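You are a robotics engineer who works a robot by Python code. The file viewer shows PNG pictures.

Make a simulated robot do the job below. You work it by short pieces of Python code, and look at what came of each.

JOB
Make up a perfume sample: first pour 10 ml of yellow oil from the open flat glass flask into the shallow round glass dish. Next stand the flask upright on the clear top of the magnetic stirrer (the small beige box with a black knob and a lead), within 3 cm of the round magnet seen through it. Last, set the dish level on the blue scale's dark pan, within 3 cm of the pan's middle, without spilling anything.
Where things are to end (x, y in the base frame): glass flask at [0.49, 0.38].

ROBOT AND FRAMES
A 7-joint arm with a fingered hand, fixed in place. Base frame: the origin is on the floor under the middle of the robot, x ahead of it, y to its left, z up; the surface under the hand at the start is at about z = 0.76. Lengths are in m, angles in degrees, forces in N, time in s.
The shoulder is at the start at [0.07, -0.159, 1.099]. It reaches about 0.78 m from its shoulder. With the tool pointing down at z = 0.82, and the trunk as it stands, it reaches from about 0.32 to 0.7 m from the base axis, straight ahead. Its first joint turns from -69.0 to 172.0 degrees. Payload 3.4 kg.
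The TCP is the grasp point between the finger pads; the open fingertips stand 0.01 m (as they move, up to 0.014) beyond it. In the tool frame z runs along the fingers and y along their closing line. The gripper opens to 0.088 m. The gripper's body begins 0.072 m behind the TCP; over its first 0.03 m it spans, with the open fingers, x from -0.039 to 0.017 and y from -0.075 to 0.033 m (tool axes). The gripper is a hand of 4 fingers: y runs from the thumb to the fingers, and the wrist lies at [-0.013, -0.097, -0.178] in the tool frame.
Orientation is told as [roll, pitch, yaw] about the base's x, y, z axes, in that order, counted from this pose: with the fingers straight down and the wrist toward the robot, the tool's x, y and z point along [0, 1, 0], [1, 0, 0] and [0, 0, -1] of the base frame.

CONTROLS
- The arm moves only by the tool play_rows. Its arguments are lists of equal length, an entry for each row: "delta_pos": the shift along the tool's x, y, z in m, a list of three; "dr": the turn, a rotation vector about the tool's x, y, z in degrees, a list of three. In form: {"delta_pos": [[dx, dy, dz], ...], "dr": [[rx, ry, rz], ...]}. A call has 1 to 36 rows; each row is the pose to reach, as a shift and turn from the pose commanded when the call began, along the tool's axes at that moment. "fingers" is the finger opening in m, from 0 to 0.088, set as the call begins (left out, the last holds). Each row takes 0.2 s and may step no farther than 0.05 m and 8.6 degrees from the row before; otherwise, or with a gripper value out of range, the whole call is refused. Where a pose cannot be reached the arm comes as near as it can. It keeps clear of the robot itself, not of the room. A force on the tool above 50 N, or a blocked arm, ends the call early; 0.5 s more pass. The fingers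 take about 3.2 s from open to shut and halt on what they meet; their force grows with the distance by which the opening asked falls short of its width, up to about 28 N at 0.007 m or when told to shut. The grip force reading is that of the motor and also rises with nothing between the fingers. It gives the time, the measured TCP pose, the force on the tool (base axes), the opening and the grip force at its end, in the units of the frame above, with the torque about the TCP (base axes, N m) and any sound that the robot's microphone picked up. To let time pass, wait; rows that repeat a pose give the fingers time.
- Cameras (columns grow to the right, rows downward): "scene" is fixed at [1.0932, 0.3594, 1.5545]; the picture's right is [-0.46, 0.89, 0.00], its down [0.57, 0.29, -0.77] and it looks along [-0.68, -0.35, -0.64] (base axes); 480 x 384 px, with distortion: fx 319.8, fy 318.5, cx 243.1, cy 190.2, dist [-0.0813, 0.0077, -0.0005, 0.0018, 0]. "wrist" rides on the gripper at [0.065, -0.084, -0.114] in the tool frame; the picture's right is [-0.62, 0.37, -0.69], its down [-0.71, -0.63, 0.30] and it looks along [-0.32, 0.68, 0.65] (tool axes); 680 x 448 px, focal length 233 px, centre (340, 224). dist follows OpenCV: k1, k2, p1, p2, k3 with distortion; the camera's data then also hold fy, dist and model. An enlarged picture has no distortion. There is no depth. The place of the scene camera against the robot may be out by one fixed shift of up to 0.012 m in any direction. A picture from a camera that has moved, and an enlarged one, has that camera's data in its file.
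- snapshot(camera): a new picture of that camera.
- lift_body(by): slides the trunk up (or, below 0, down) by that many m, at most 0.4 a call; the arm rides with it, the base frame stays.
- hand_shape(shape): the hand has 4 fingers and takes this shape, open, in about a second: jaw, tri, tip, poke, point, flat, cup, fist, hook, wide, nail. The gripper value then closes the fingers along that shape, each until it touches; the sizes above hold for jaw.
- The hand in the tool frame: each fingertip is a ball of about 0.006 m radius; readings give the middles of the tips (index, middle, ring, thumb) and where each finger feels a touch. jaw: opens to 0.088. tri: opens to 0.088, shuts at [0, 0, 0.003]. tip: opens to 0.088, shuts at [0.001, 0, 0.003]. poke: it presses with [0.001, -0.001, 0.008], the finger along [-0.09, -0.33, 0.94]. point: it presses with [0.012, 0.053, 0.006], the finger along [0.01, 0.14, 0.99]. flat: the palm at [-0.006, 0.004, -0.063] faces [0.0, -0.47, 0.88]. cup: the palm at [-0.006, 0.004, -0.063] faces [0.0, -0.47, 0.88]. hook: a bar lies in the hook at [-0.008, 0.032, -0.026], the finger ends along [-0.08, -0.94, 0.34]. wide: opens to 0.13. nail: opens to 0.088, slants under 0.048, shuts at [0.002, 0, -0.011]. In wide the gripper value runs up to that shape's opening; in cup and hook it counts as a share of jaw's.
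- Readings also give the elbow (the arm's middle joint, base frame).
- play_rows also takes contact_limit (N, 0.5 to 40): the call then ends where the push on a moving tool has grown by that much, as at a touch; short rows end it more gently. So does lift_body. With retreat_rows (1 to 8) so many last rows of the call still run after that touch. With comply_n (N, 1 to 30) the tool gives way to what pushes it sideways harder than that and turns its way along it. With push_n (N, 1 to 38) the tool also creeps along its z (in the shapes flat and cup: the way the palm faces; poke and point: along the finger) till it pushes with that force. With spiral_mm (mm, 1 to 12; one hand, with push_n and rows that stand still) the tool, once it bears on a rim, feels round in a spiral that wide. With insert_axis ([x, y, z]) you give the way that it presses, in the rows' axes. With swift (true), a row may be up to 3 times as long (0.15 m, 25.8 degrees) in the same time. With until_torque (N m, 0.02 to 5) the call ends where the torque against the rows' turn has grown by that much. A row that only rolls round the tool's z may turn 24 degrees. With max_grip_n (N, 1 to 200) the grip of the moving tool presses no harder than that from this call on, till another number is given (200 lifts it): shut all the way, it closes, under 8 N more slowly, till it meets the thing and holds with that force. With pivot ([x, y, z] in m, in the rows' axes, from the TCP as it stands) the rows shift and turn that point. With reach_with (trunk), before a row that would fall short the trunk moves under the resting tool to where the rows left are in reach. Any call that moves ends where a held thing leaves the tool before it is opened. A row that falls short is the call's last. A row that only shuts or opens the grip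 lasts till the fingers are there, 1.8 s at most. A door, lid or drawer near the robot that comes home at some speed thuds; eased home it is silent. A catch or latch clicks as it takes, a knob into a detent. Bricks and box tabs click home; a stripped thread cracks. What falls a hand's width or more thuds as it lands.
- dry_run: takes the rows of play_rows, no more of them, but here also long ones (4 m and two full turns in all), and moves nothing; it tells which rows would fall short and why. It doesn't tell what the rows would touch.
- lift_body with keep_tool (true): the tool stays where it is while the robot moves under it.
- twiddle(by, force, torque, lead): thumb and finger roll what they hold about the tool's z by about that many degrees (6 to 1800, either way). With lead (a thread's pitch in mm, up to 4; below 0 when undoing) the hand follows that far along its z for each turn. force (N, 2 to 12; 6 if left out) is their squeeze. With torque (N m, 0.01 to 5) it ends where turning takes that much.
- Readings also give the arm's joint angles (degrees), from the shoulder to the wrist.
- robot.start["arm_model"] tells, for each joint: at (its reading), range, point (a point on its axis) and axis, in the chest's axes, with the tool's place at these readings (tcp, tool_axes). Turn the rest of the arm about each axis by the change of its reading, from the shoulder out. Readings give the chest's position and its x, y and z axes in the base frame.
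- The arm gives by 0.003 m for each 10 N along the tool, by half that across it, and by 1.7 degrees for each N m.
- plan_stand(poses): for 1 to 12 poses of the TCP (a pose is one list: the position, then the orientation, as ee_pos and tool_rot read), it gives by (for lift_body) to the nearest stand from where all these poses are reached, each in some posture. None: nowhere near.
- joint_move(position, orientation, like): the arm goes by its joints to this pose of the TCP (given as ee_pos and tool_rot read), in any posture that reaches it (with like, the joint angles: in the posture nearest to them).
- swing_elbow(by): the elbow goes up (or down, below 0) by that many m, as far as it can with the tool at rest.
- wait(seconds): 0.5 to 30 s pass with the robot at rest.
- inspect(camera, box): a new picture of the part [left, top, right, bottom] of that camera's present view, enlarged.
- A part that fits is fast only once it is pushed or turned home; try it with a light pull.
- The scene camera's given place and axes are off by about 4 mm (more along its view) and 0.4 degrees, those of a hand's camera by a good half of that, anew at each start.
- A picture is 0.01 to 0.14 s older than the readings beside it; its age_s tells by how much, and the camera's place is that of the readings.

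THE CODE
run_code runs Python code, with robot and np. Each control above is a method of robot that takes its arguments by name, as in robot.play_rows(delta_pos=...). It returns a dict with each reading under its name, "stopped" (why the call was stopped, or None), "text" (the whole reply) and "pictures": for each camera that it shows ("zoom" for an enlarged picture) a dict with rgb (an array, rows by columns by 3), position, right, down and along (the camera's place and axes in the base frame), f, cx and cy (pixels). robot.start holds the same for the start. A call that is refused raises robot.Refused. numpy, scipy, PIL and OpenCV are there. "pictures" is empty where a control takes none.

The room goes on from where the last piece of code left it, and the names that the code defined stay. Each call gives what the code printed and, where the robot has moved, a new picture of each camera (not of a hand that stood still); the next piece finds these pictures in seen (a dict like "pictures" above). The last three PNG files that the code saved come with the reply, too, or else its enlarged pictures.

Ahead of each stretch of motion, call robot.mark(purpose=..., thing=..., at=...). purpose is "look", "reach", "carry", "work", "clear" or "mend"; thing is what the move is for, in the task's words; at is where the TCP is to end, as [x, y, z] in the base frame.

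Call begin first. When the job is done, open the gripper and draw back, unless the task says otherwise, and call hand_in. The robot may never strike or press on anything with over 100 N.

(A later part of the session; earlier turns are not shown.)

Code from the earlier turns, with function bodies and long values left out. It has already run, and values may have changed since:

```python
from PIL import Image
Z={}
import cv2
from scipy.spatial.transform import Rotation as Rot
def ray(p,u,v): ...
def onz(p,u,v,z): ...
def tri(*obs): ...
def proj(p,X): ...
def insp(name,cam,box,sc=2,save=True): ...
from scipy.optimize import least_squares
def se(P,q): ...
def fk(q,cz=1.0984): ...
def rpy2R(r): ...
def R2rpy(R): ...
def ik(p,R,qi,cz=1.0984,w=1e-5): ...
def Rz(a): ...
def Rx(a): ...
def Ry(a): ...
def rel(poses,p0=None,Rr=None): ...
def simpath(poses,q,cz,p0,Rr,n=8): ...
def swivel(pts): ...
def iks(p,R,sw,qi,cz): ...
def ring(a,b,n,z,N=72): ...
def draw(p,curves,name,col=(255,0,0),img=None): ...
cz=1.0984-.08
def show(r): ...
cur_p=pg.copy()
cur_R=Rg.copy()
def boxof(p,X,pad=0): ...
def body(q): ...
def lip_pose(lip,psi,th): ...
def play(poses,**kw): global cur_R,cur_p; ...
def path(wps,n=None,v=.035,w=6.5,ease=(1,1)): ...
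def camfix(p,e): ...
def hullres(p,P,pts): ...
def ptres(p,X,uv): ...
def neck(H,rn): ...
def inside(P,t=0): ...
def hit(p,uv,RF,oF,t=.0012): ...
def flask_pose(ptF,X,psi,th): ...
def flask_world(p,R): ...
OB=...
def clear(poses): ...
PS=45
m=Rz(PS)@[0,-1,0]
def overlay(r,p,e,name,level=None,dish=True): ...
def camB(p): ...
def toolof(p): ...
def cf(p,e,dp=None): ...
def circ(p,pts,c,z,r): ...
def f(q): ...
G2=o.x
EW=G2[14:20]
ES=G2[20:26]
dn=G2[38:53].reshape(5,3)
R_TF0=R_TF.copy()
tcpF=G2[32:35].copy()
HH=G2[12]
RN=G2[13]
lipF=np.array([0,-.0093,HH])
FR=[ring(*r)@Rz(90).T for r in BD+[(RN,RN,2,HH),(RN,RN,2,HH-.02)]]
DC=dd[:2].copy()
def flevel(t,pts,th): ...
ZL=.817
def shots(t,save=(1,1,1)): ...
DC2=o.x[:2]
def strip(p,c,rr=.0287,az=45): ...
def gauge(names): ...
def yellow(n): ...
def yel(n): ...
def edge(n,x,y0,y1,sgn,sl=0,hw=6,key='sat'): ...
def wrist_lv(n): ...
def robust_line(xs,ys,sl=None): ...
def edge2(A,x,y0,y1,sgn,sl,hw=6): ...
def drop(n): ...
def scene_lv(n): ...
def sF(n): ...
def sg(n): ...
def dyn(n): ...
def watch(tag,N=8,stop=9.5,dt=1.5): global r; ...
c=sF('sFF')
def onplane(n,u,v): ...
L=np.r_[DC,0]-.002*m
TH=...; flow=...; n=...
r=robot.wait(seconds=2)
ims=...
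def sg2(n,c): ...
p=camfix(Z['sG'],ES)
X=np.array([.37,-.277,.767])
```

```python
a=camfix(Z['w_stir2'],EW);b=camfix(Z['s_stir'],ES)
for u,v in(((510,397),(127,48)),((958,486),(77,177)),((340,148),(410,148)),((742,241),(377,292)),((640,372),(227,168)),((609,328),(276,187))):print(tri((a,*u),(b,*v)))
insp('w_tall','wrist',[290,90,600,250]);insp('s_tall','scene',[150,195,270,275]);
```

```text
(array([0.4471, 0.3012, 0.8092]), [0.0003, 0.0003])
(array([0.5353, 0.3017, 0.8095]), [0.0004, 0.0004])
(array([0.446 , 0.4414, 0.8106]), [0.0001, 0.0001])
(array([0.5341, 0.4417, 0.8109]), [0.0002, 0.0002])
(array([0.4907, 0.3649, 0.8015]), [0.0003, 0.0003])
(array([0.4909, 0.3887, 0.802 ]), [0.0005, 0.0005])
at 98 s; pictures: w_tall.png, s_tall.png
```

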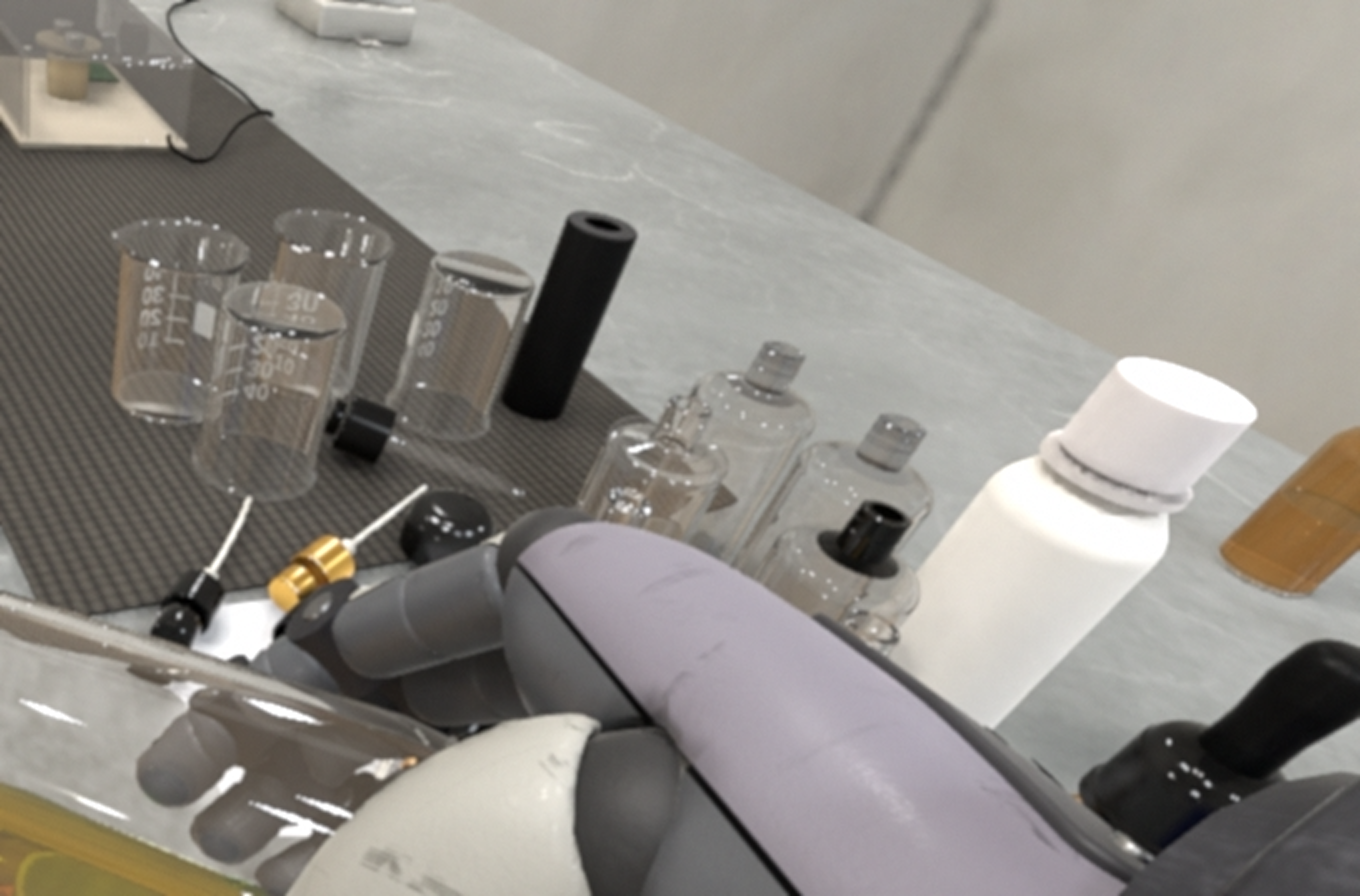

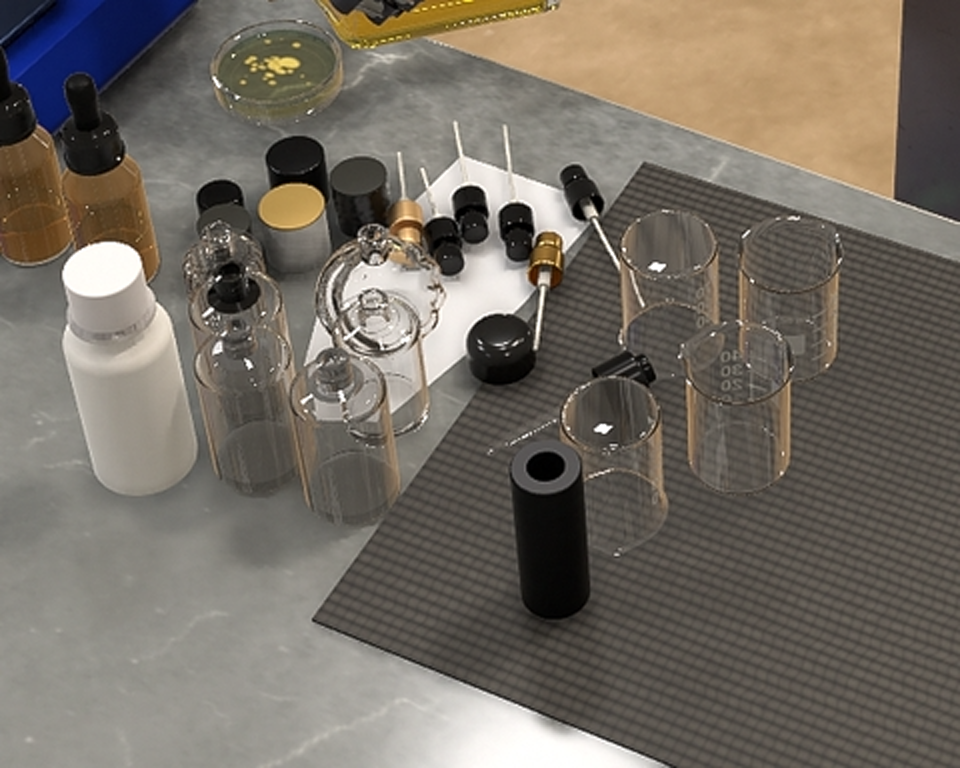

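```python
print(tri((camfix(Z['w_tall'],EW),602,226),(camfix(Z['s_tall'],ES),546,466)))
OB['beakers']=([.38,-.04,0],[.62,.09,.855])
ST=np.array([.4905,.378]);PSS=106
wps=[flask_pose(lipF,L+[0,0,.838],PS,77),flask_pose(lipF,L+[0,0,.90],PS,56),flask_pose(tcpF,[.41,-.19,.945],52,38),flask_pose(tcpF,[.515,-.07,.975],66,15),flask_pose(tcpF,[.545,.15,.965],86,2),flask_pose(tcpF,[.505,.33,.93],102,0),flask_pose([0,0,0],np.r_[ST,.834],PSS,0)]
P3=path(wps,n=36,v=.04,w=5.5);print(clear(P3),P3[-1][0],R2rpy(P3[-1][1]))
pp=np.array([cur_p]+[p for p,R in P3]);print(np.linalg.norm(np.diff(pp,axis=0),axis=1).round(3))
Rs=Rot.from_matrix([cur_R]+[R for p,R in P3]);print(np.degrees((Rs[1:]*Rs[:-1].inv()).magnitude()).round(1))
print(robot.dry_run(**rel(P3))['text']);print(robot.dry_run(**rel(P3[1::2]+[flask_pose([0,0,0],np.r_[ST,.803],PSS,0)]))['text'])
```

```text
(array([0.5879, 0.0122, 0.8358]), [0.0005, 0.0005])
{'basket': 0.21, 'drop1': 0.096, 'drop2': 0.077, 'white': 0.077, 'scale': 0.066, 'scalef': 0.062, 'caps': 0.051, 'table': 0.021, 'bottles': 0.04, 'beakers': 0.043, 'pumps': 0.062, 'dish': 0.01} [0.4855 0.3777 0.9021] [-47.6586   1.4784 107.3931]
[0.001 0.002 0.004 0.004 0.006 0.007 0.008 0.009 0.011 0.02  0.025 0.026
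 0.022 0.02  0.025 0.027 0.028 0.028 0.026 0.025 0.027 0.03  0.031 0.032
 0.033 0.032 0.03  0.03  0.031 0.031 0.031 0.031 0.03  0.03  0.022 0.009]
[1.5 3.1 4.2 4.2 4.2 4.2 4.2 4.1 4.  4.1 4.2 4.3 4.2 4.2 4.4 4.5 4.4 4.2
 3.8 3.5 3.5 3.5 3.5 3.4 3.2 3.  2.8 2.7 2.7 2.7 2.6 2.5 2.4 2.2 1.4 0.6]
every row is in reach
fingertips at the last pose, as now bent (base frame): [[0.478, 0.396, 0.896], [0.487, 0.399, 0.906], [0.494, 0.402, 0.919], [0.494, 0.356, 0.902]]
every row is in reach
fingertips at the last pose, as now bent (base frame): [[0.478, 0.396, 0.865], [0.487, 0.399, 0.875], [0.494, 0.402, 0.888], [0.494, 0.356, 0.87]]
at 98 s; pictures: scene, wrist
```

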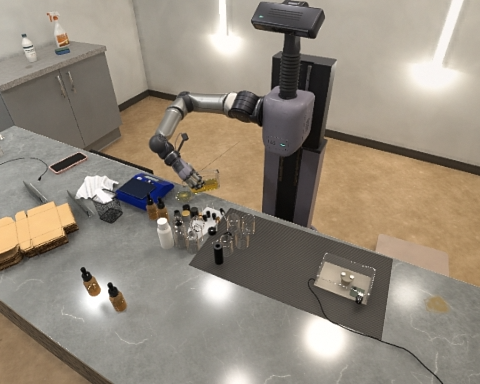

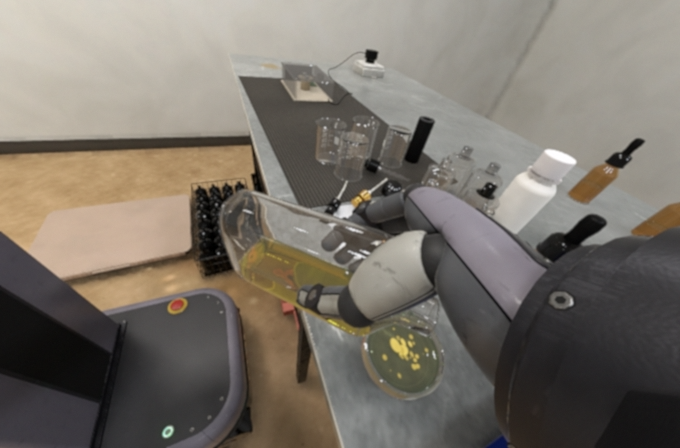

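```python
robot.mark(purpose='carry',thing='glass flask',at=[.486,.378,.877])
r=play(P3);show(r)
insp('waS','wrist',[205,175,375,335]);insp('wmS','wrist',[345,270,459,345]);insp('sS','scene',[305,225,395,305]);
```

```text
{'stopped': None, 'time_s': 107.4, 'ee_pos': [0.4854, 0.378, 0.9033], 'tool_rot': [-47.8, 1.4, 107.2], 'ft_force': [-0.8, 0.1, -2.8], 'moment': [0.0, 0.01, 0.0], 'grip_width': 0.028, 'grip_force': 22.3, 'shape': 'jaw', 'fingertips': [[0.0051, 0.0202, 0.0029], [-0.0087, 0.0199, 0.0029], [-0.0227, 0.02, 0.0006], [-0.0003, -0.0225, 0.0022]], 'touch': [[0.0051, 0.0171, 0.0027], [-0.0097, 0.0172, 0.0027], [-0.0236, 0.0159, -0.0001], [-0.0009, -0.0204, 0.0013]], 'joint angles': [104.7, -22.1, 75.5, 60.4, -98.4, -27.9, -25.7], 'elbow': [0.3122, -0.027, 1.0755], "joints allow a turn about the tool's z of": [0.0, 0.0], 'trunk travel left (down, up)': [-0.641, 0.199], 'chest position': [0.0022, 0.0003, 1.0193]}
at 107 s; pictures: scene, wrist, waS.png, wmS.png, sS.png
```

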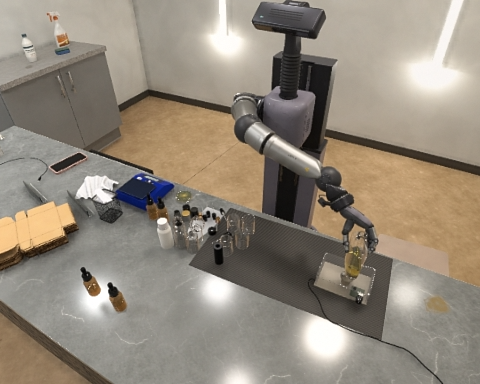

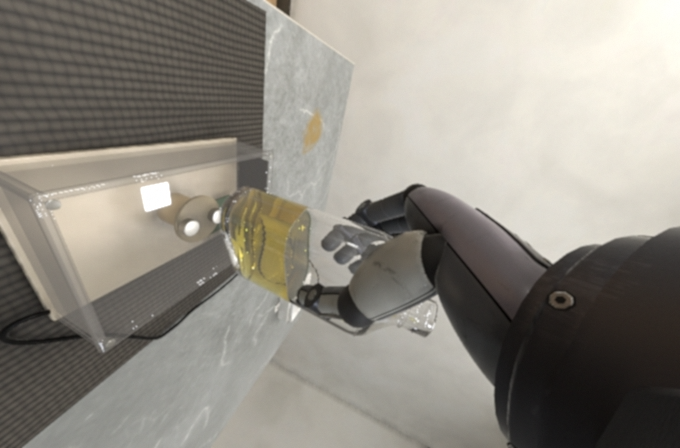

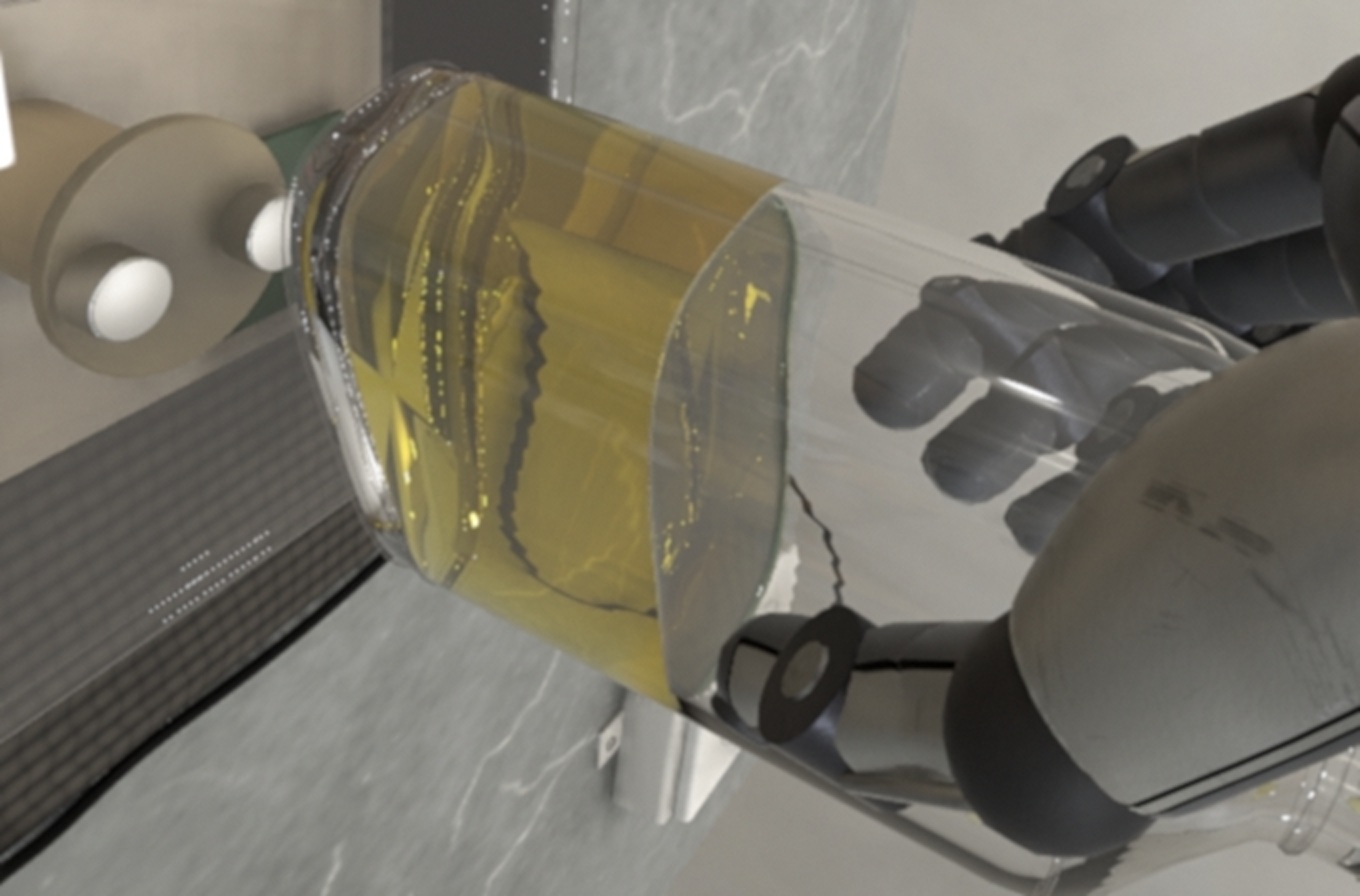

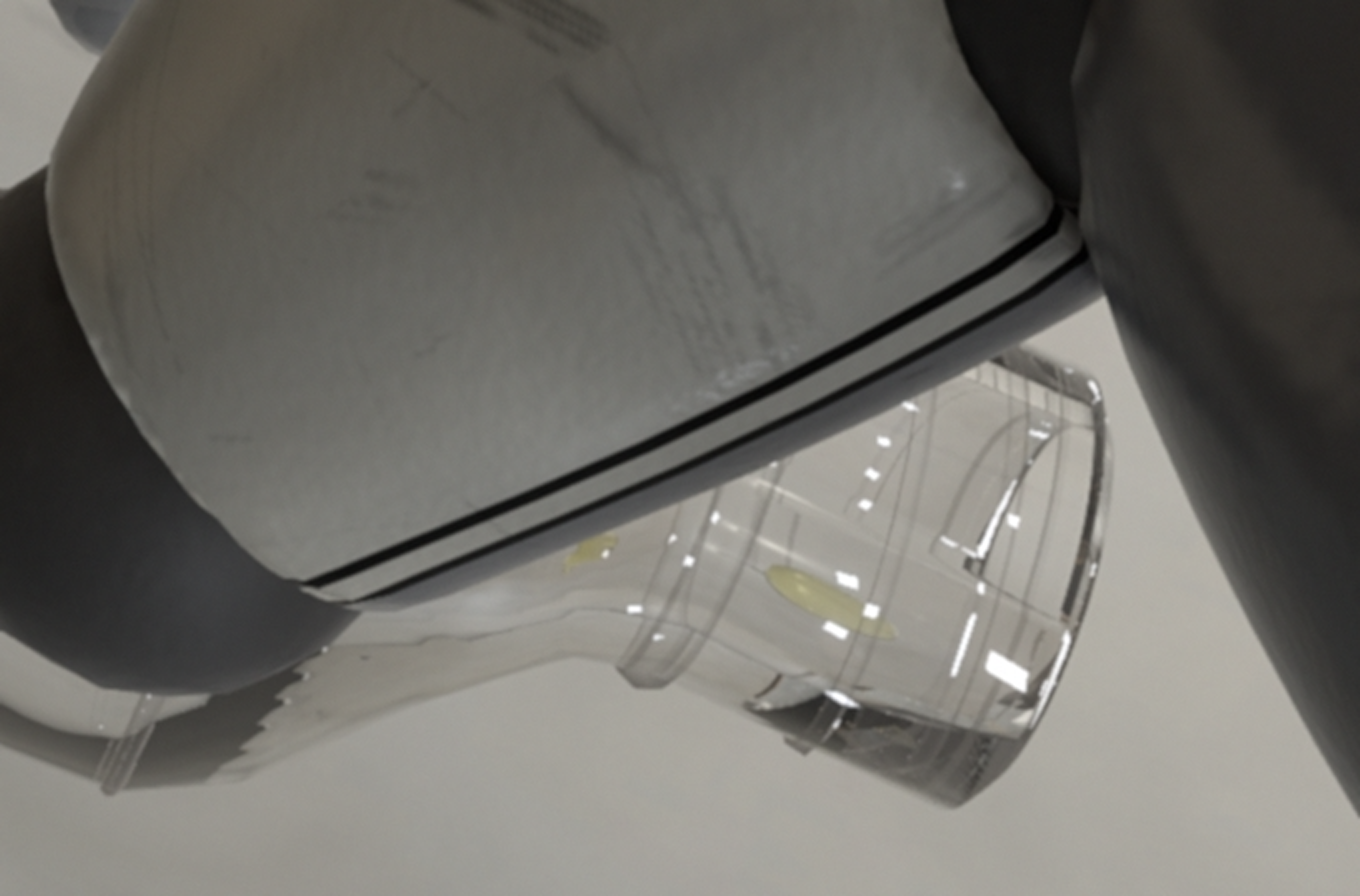

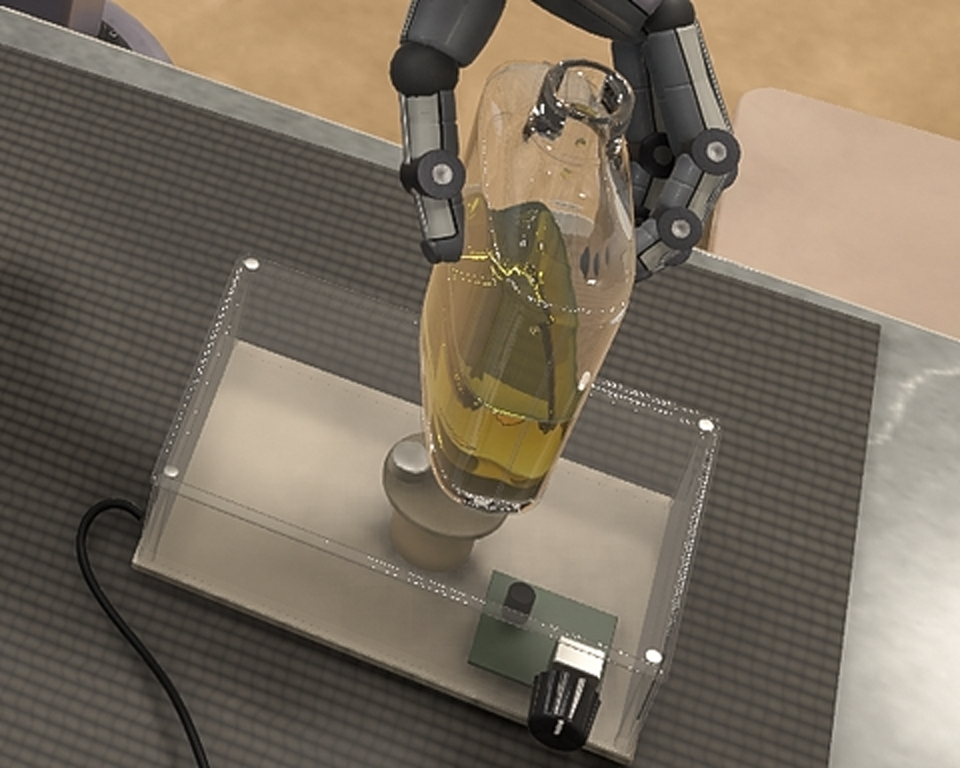

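```python
S_w=[(285,270),(292,190),(335,120),(390,78),(435,60),(500,78),(620,120),(780,178),(1000,249),(1200,315),(300,335),(325,420),(358,515),(388,560),(450,594),(600,672),(700,725),(860,812),(1000,885)]
S_b=[(0,745),(70,778)];S_n=[(1025,345),(1095,378),(1112,465),(1100,560),(1068,660),(1020,755),(955,808),(860,772),(720,708)]
pS=(toolof(Z['waS'])[0]+r['ee_pos']+cur_p)/3;RS=toolof(Z['waS'])[1];dp=pS-toolof(Z['waS'])[0]
Bd=np.vstack(FR[:15])
def f(h):
    RF=RS@R_TF0@Rot.from_rotvec(h[3:],degrees=True).as_matrix();oF=pS-RF@h[:3];P=Bd@RF.T+oF
    return 1000*np.r_[hullres(cf(Z['waS'],EW,dp),P,S_w),hullres(cf(Z['wmS'],EW,dp),P,S_b),hullres(cf(Z['wmS'],EW,dp),neck(HH,RN)@RF.T+oF,S_n),(h[:3]-G2[26:29])*1.5]
o=least_squares(f,G2[26:32],x_scale=[.001]*3+[1]*3);h=o.x;print(h,o.fun.std())
R_TF=R_TF0@Rot.from_rotvec(h[3:],degrees=True).as_matrix();tcpF=h[:3].copy();t_TF=-R_TF@tcpF
RF,oF=flask_world(pS,RS);print('up',RF[:,2],'base',oF)
lv=[hit(cf(Z['waS'],EW,dp),uv,RF,oF) for uv in[(755,212),(715,255),(680,310),(657,380),(651,480),(657,600),(666,680)]]
print([round(x[2]-oF[2],4) for x in lv])
a=cf(Z['waS'],EW,dp);print('magnets',onz(a,132,298,.8017),onz(a,279,235,.8017))
p,R=flask_pose([0,0,0],np.r_[ST,.809],PSS,0);print(p,R2rpy(R))
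print(robot.dry_run(**rel([flask_pose([0,0,0],np.r_[ST,z],PSS,0) for z in(.815,.804)]))['text'])
```

```text
[ 0.0013  0.0048  0.068  -0.6374  0.8745  0.2448] 0.2328117402006439
up [ 0.0241 -0.0012  0.9997] base [0.4888 0.3777 0.8352]
[np.float64(0.0477), np.float64(0.0475), np.float64(0.0473), np.float64(0.047), np.float64(0.0471), np.float64(0.0468), np.float64(0.0464)]
magnets [0.4907 0.3645 0.8017] [0.4911 0.3881 0.8017]
[0.4855 0.378  0.877 ] [-49.1224   1.9271 107.3378]
every row is in reach
fingertips at the last pose, as now bent (base frame): [[0.478, 0.397, 0.866], [0.487, 0.4, 0.876], [0.493, 0.402, 0.889], [0.494, 0.356, 0.872]]
at 107 s; pictures: scene, wrist
```

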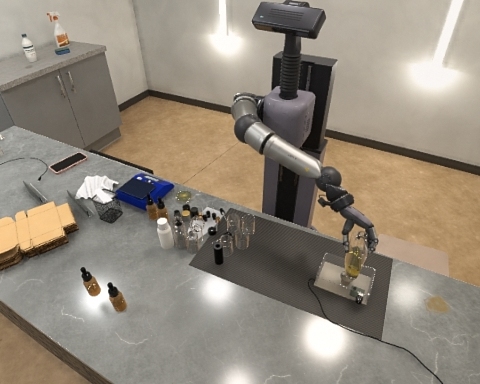

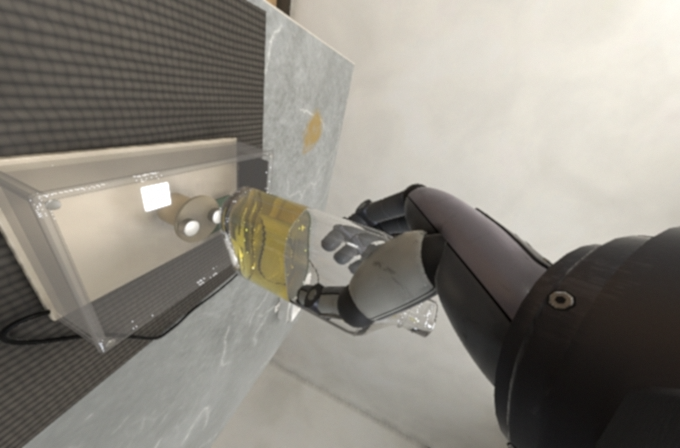

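```python
r=play([flask_pose([0,0,0],np.r_[ST,z],PSS,0) for z in(.829,.824,.819,.815,.8125,.811,.8095,.808,.8065,.805,.8035)],contact_limit=3);show(r)
r=robot.wait(seconds=.5);print(r['mean force'],r['ee_pos'],r['moment'])
insp('waS2','wrist',[205,175,375,335]);insp('sS2','scene',[305,225,395,305]);
```

```text
STOPPED stopped in row 9: the force on the tool changed by as much as was asked; the commanded pose now lies on the row's line, as far along as the tool got
{'stopped': "stopped in row 9: the force on the tool changed by as much as was asked; the commanded pose now lies on the row's line, as far along as the tool got", 'time_s': 109.8, 'ee_pos': [0.4853, 0.3774, 0.8789], 'tool_rot': [-49.3, 2.1, 107.3], 'ft_force': [-0.1, -0.8, -0.9], 'moment': [0.02, -0.02, -0.01], 'grip_width': 0.028, 'grip_force': 22.3, 'shape': 'jaw', 'fingertips': [[0.0051, 0.0202, 0.0029], [-0.0087, 0.0199, 0.0029], [-0.0227, 0.02, 0.0006], [-0.0003, -0.0225, 0.0022]], 'touch': [[0.0044, 0.0166, 0.0027], [-0.0088, 0.0171, 0.0039], [-0.0225, 0.016, -0.0001], [-0.0002, -0.0195, 0.0029]], 'joint angles': [101.6, -22.5, 73.9, 61.2, -107.3, -26.9, -20.0], 'elbow': [0.3128, -0.0273, 1.0601], "joints allow a turn about the tool's z of": [0.0, 0.0], 'trunk travel left (down, up)': [-0.641, 0.199], 'chest position': [0.0007, -0.001, 1.0187], 'stopped in row 9': "the force on the tool changed by as much as was asked; the commanded pose now lies on the row's line, as far along as the tool got"}
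[-0.26, -0.3, -0.88] [0.4858, 0.3776, 0.8791] [0.02, 0.01, 0.0]
at 110 s; pictures: scene, wrist, waS2.png, sS2.png
```

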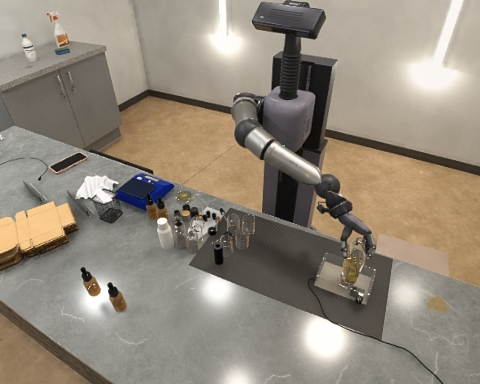

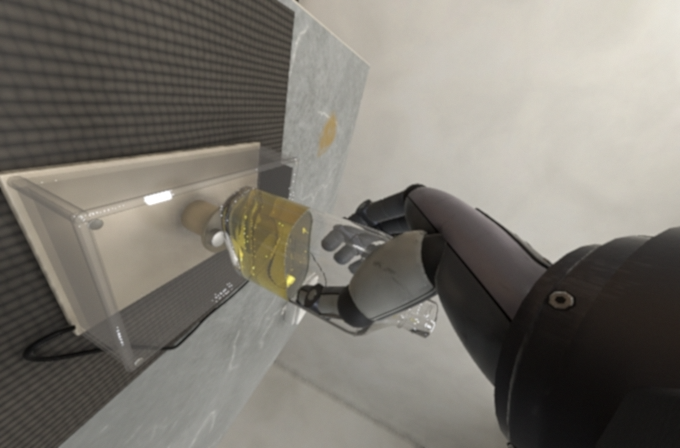

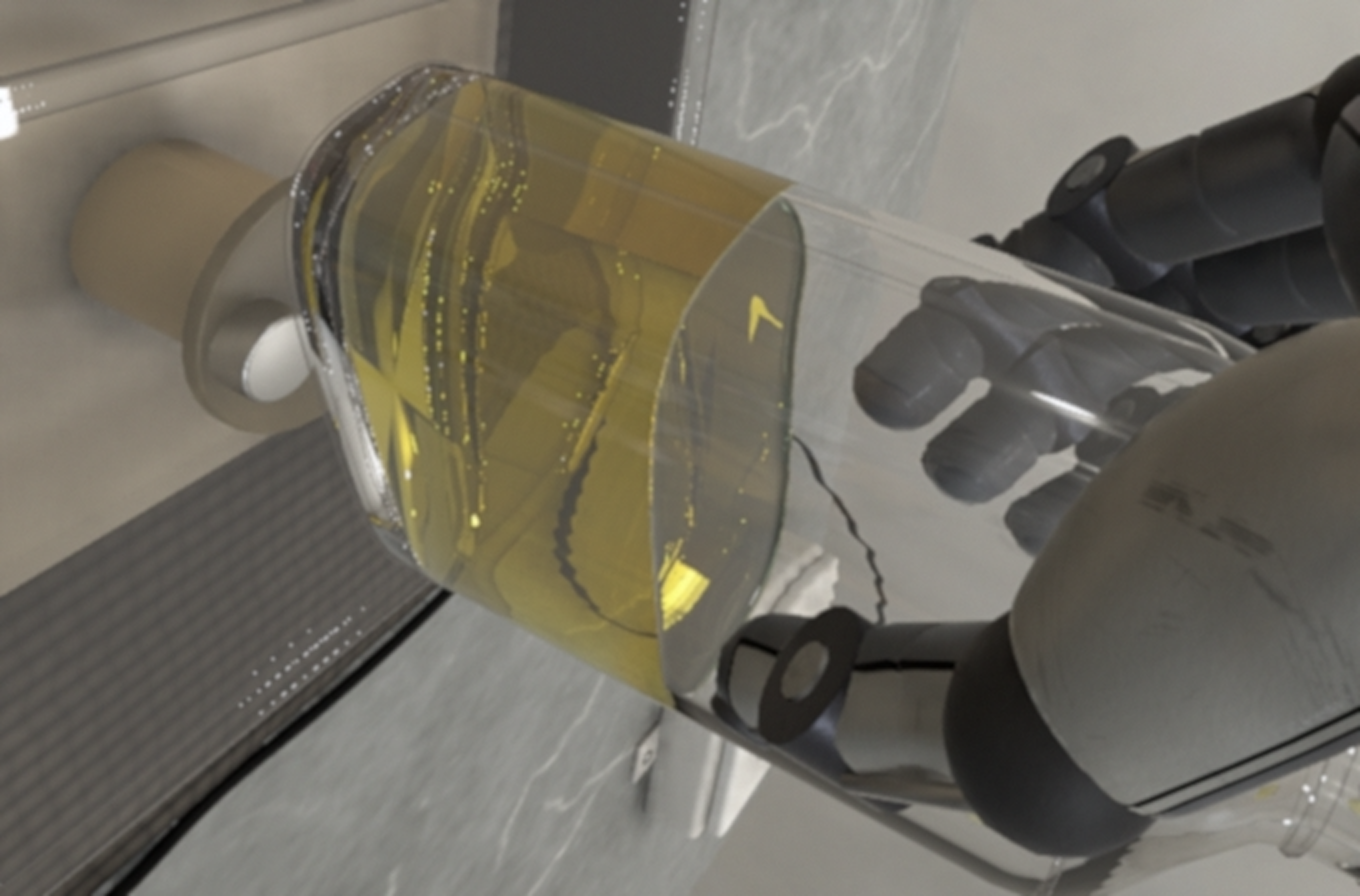

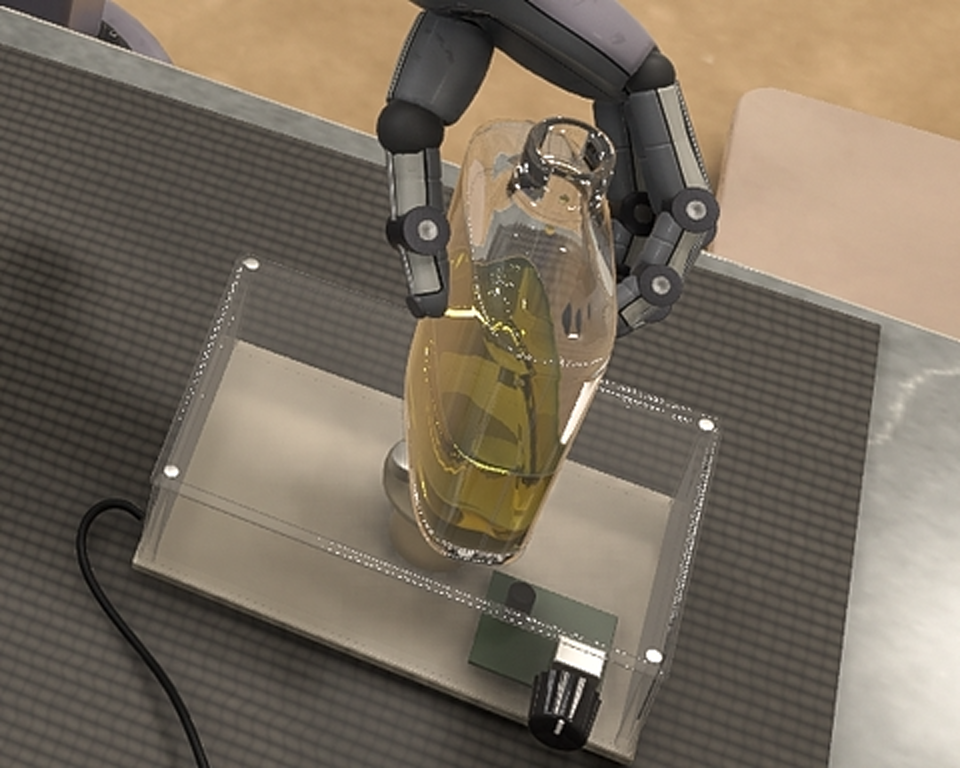

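```python
cur_p,cur_R=flask_pose([0,0,0],np.r_[ST,.8105],PSS,0)
hb=Rz(PSS)@[0,1,0];e0=R2rpy(cur_R)
back=[(cur_p+.045*hb+[0,-.002,.04],cur_R),(cur_p+.075*hb+[0,-.012,.09],rpy2R(e0+[0,0,-2]))]
DY=10
def dish_pose(c,z,yaw,xo=-.002):
    R=rpy2R([0,0,yaw]);return np.r_[c,z]-R@[xo,0,0],R
go=[([.47,.22,1.0],rpy2R([-42,0,88])),([.51,.03,.99],rpy2R([-28,0,62])),([.47,-.16,.95],rpy2R([-10,0,32])),([.405,-.248,.875],rpy2R([-1,0,14])),dish_pose(DC2,.81,DY)]
PAN=np.array([.468,-.411])
rest=[dish_pose(DC2,.772,DY),dish_pose(DC2,.84,DY),dish_pose([.42,-.34],.845,25),dish_pose(PAN,.84,40),dish_pose(PAN,.818,40),dish_pose(PAN,.93,40)]
print(back[1][0]);print(robot.dry_run(**rel(back+go+rest))['text'])
simpath(back+go+rest,np.array([101.6,-22.5,73.9,61.2,-107.3,-26.9,-20]),cz,cur_p,cur_R);
```

```text
[0.4134 0.3453 0.9685]
every row is in reach
fingertips at the last pose, as now bent (base frame): [[0.479, -0.393, 0.927], [0.488, -0.403, 0.927], [0.497, -0.414, 0.93], [0.449, -0.424, 0.928]]
[0.442 0.364 0.919] [-49.   2. 107.] q [ 109.  -17.   78.   76. -113.  -33.   -8.] err 0.0000 elb [ 0.32 -0.05  1.1 ] wr [0.349 0.237 1.048]
[0.413 0.345 0.969] [-49.   2. 105.] q [ 116.  -13.   83.   85. -112.  -40.   -3.] err 0.0000 elb [ 0.31 -0.07  1.13] wr [0.316 0.223 1.098]
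[0.47 0.22 1.  ] [-42.  -0.  88.] q [ 119.    7.   84.   96. -106.  -48.    4.] err 0.0000 elb [ 0.32 -0.16  1.15] wr [0.357 0.127 1.141]
[0.51 0.03 0.99] [-28.   0.  62.] q [121.  34.  80. 108. -97. -58.  10.] err 0.0000 elb [ 0.29 -0.29  1.14] wr [ 0.401 -0.022  1.153]
[ 0.47 -0.16  0.95] [-10.   0.  32.] q [122.  68.  75. 122. -94. -66.  21.] err 0.0000 elb [ 0.18 -0.41  1.08] wr [ 0.378 -0.196  1.127]
[ 0.405 -0.248  0.875] [-1.  0. 14.] q [ 118.   96.   70.  134. -103.  -65.   27.] err 0.0000 elb [ 0.07 -0.44  1.01] wr [ 0.313 -0.281  1.053]
[ 0.39  -0.257  0.81 ] [ 0.  0. 10.] q [ 112.  102.   63.  137. -116.  -57.   32.] err 0.0000 elb [ 0.04 -0.44  0.99] wr [ 0.296 -0.287  0.988]
[ 0.39  -0.257  0.772] [ 0.  0. 10.] q [ 109.  100.   57.  136. -124.  -50.   36.] err 0.0000 elb [ 0.05 -0.44  1.  ] wr [ 0.296 -0.287  0.95 ]
[ 0.39  -0.257  0.84 ] [ 0.  0. 10.] q [ 115.  102.   67.  138. -110.  -62.   31.] err 0.0000 elb [ 0.05 -0.44  1.  ] wr [ 0.296 -0.287  1.018]
[ 0.419 -0.338  0.845] [ 0.  0. 25.] q [118. 101.  67. 116. -86. -59. -12.] err 0.0000 elb [ 0.05 -0.44  1.  ] wr [ 0.337 -0.391  1.023]
[ 0.467 -0.409  0.84 ] [ 0.  0. 40.] q [117.  87.  62.  84. -61. -63. -50.] err 0.0000 elb [ 0.11 -0.44  1.02] wr [ 0.4   -0.481  1.018]
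[ 0.467 -0.409  0.818] [ 0.  0. 40.] q [115.  87.  60.  84. -59. -59. -52.] err 0.0000 elb [ 0.11 -0.44  1.02] wr [ 0.4   -0.481  0.996]
[ 0.467 -0.409  0.93 ] [ 0.  0. 40.] q [125.  85.  68.  82. -63. -76. -44.] err 0.0000 elb [ 0.12 -0.44  1.04] wr [ 0.4   -0.481  1.108]
at 110 s; pictures: scene, wrist
```

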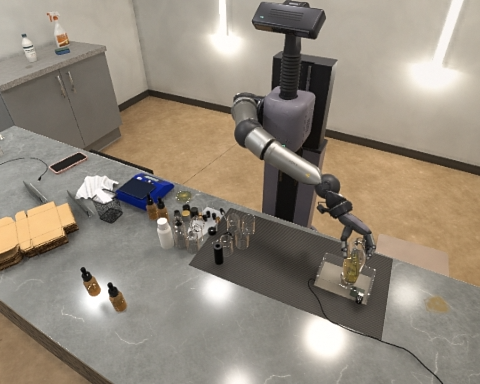

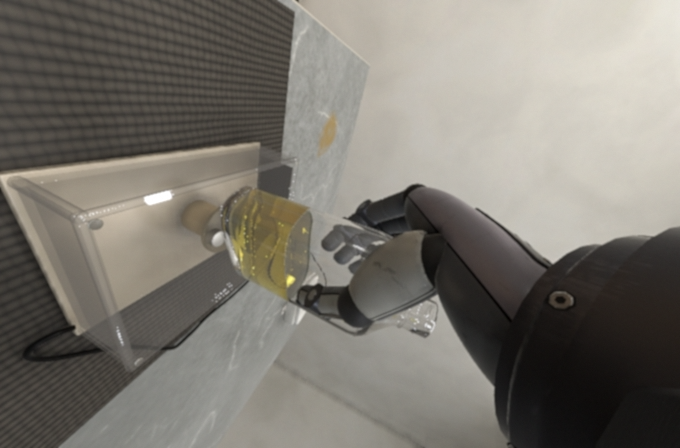

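```python
robot.mark(purpose='clear',thing='glass flask',at=back[1][0].round(3).tolist())
r=play([(cur_p,cur_R)],fingers=.062);print(r['grip_width'],r['ee_pos'],r.get('touch'),r.get('sound'))
assert r['grip_width']>.052
insp('waR','wrist',[205,175,375,335],save=False)
r=play(path(back,v=.024,ease=(1,0)),fingers=.088);print(r['ee_pos'],r.get('sound'),r['stopped'])
assert r['stopped'] is None
robot.mark(purpose='reach',thing='glass dish',at=[.39,-.257,.772])
P4=path(go,v=.04,w=7,ease=(0,1));print(len(P4))
r=play(P4)
r=robot.hand_shape(shape='tri');show(r)
insp('sS3','scene',[305,225,395,305]);insp('sD','scene',[160,160,225,212]);insp('wD','wrist',[210,190,400,370]);
```

```text
0.0606 [0.485, 0.3779, 0.8793] None None
[0.4135, 0.346, 0.9686] None None
22
{'stopped': None, 'time_s': 121.6, 'ee_pos': [0.3915, -0.2575, 0.8101], 'tool_rot': [-0.1, 0.1, 10.1], 'ft_force': [-0.6, 0.0, -0.3], 'moment': [-0.03, 0.01, -0.01], 'grip_width': 0.0808, 'grip_force': 0.0, 'shape': 'tri', 'fingertips': [[0.0071, 0.0505, 0.0025], [-0.007, 0.0491, 0.0029], [-0.0205, -0.0057, -0.0438], [-0.0009, -0.0497, 0.0009]], 'joint angles': [115.7, 101.5, 59.5, 137.1, -116.0, -57.9, 32.2], 'elbow': [0.0489, -0.4391, 0.9927], 'trunk travel left (down, up)': [-0.641, 0.199], 'chest position': [0.0002, -0.0007, 1.0194]}
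at 124 s; pictures: scene, wrist, sS3.png, sD.png, wD.png
```

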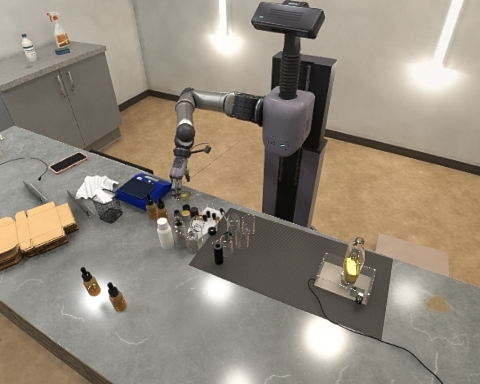

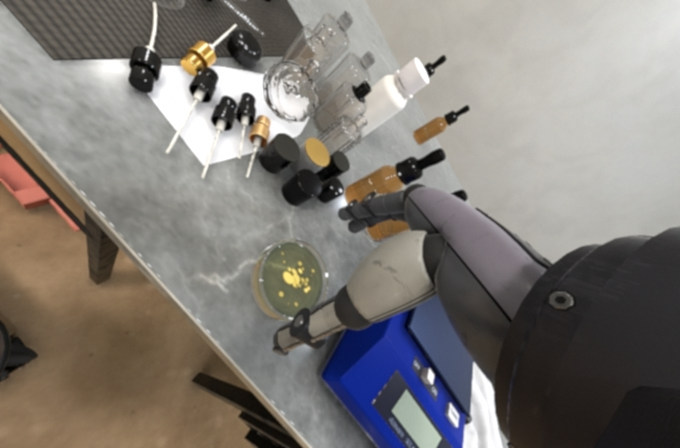

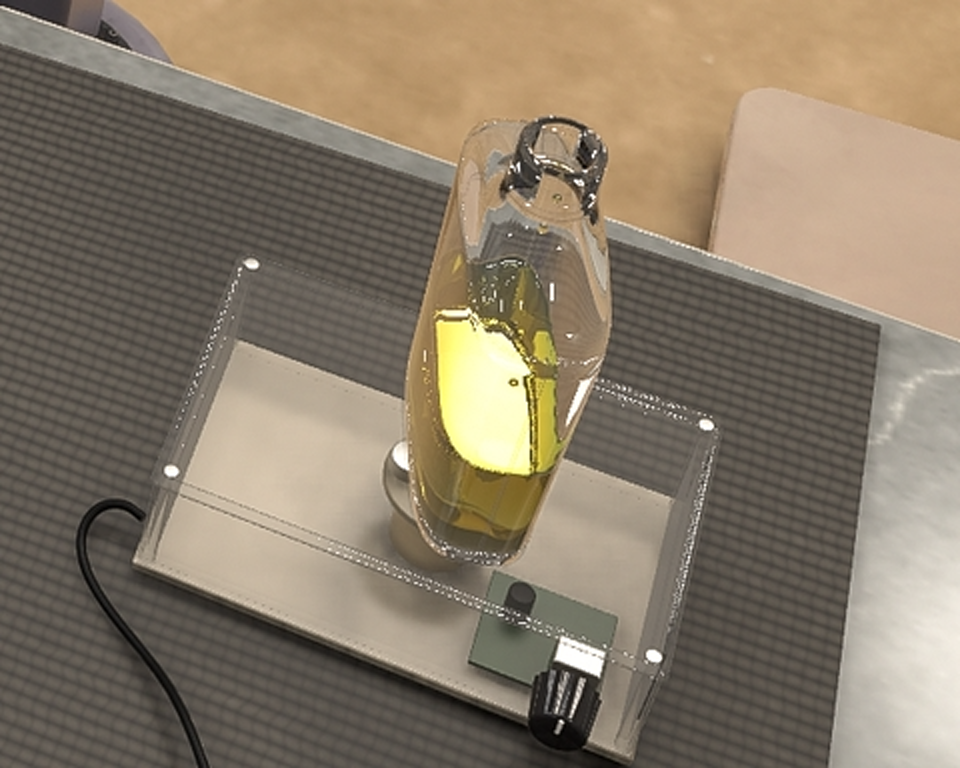

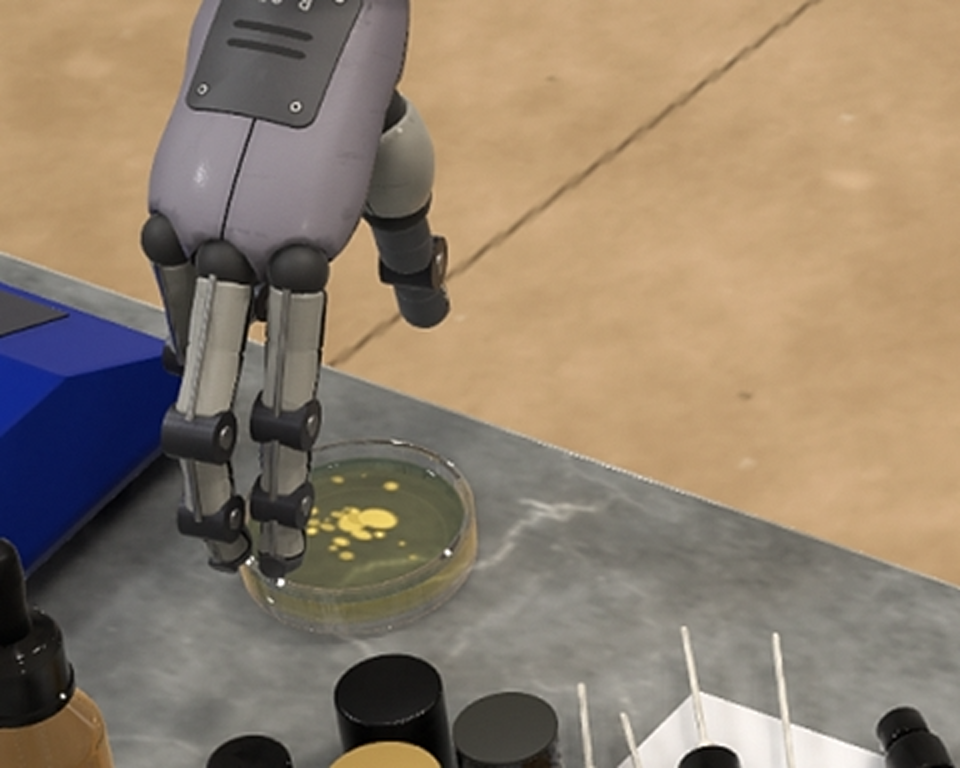

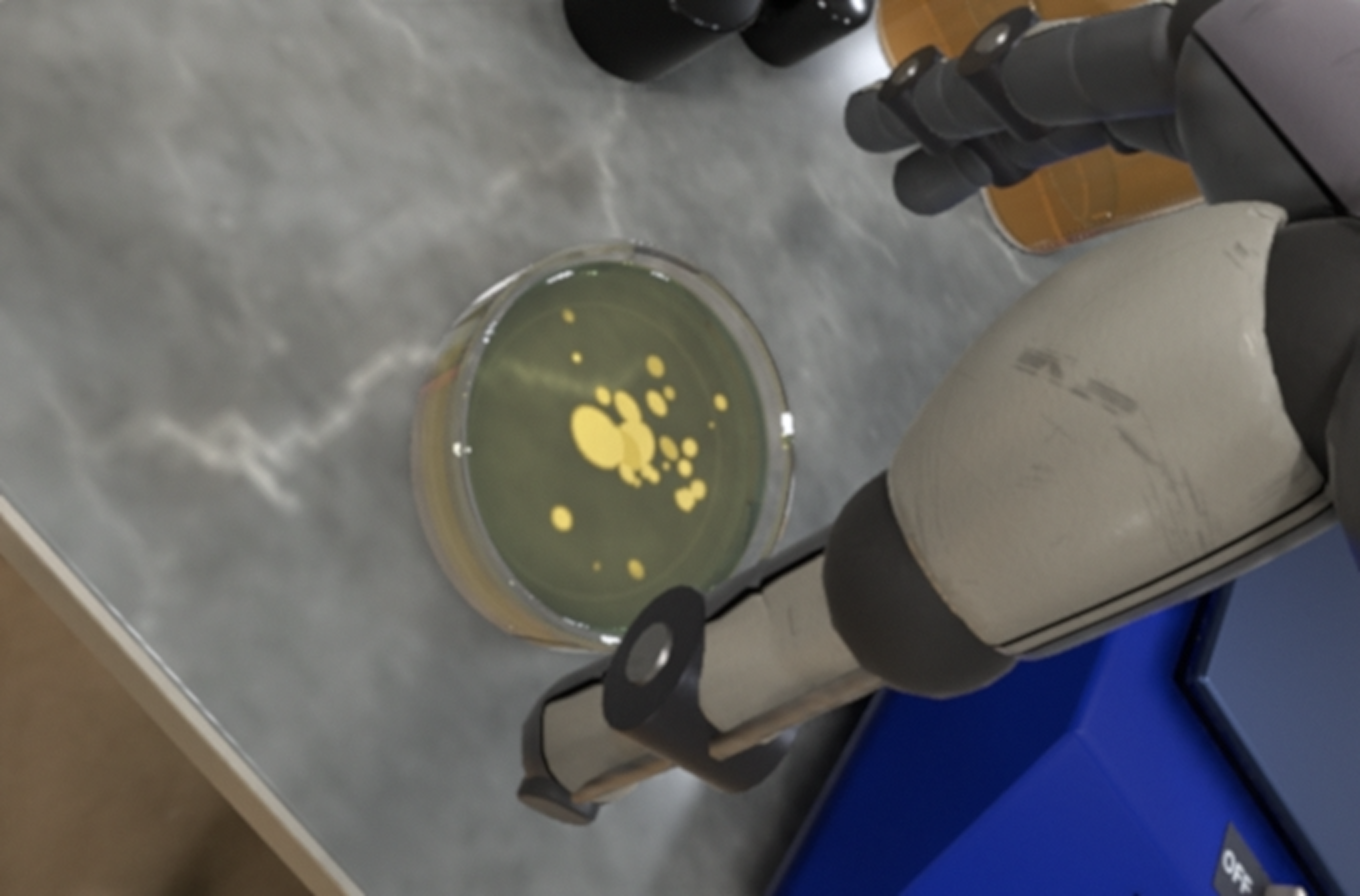

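```python
p=camfix(Z['wD'],EW)
rimD=[(600,241),(650,246),(710,280),(760,338),(790,410),(795,480),(778,545)];botD=[(425,378),(411,450),(420,510),(450,578),(500,628),(560,650)]
o=least_squares(lambda q:np.r_[hullres(p,ring(.0307,.0307,2,q[2])+np.r_[q[:2],0],rimD),hullres(p,ring(.0307,.0307,2,q[2]-.0128)+np.r_[q[:2],0],botD),(q[2]-.7739)*.2]*1000,[.39,-.259,.774]);print(o.x,o.fun)
pt,Rt=toolof(Z['wD']);print(pt,cur_p,'dish in tool',(o.x-pt)@Rt)
print(tri((p,561,518),(camfix(Z['sD'],ES),391,486)))
E2=camfix(Z['s_dish'],ES);W2=cf(Z['w_scale'],EW,dn[0])
pc=np.array([tri((E2,*a),(W2,*b))[0] for a,b in(((228,123),(255,175)),((157,187),(355,61)),((39,141),(492,175)),((113,85),(416,290)))]);print(pc,pc.mean(0))
print('flask mouth',onz(camfix(Z['sS3'],ES),562,150,.8105+HH))
```

```text
[ 0.3901 -0.2597  0.7729] [ 0.3003  0.0287 -0.5731 -0.4554  0.1095  0.3932  0.2368  0.0012  0.1769
 -0.1289 -0.0427 -0.002  -0.2705 -0.2068]
[ 0.3903 -0.2579  0.8103] [ 0.3895 -0.2575  0.81  ] dish in tool [-0.0015 -0.0004  0.0375]
(array([ 0.3727, -0.2599,  0.7706]), [0.0001, 0.0001])
[[ 0.4266 -0.3508  0.8123]
 [ 0.5086 -0.3519  0.8087]
 [ 0.5086 -0.4734  0.8086]
 [ 0.4278 -0.4698  0.8094]] [ 0.4679 -0.4115  0.8098]
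flask mouth [0.4915 0.3759 0.9485]
at 124 s; pictures: none, as the robot has not moved
```

```python
DG=np.array([.3892,-.2595])
r=play([dish_pose(DG,z,DY,-.0004) for z in(.805,.796,.787,.780)],fingers=.078)
r=play([dish_pose(DG,z,DY,-.0004) for z in(.776,.773,.7715)],contact_limit=2.5,fingers=.073);show(r)
insp('sD2','scene',[165,170,215,210]);insp('wD2','wrist',[245,190,415,365]);
```

```text
{'stopped': None, 'time_s': 128.4, 'ee_pos': [0.3906, -0.2589, 0.7709], 'tool_rot': [0.0, 0.1, 10.1], 'ft_force': [0.1, -0.8, 0.2], 'moment': [0.0, 0.03, 0.02], 'grip_width': 0.0754, 'grip_force': 0.2, 'shape': 'tri', 'fingertips': [[0.0073, 0.0434, 0.0031], [-0.0068, 0.0431, 0.0028], [-0.0209, -0.0066, -0.0467], [-0.0003, -0.0467, 0.0025]], 'joint angles': [112.5, 100.6, 53.8, 135.4, -123.4, -51.3, 35.0], 'elbow': [0.0493, -0.4369, 0.9902], "joints allow a turn about the tool's z of": [120.0, -210.0], 'trunk travel left (down, up)': [-0.641, 0.199], 'chest position': [0.0002, -0.0007, 1.0194]}
at 129 s; pictures: scene, wrist, sD2.png, wD2.png
```

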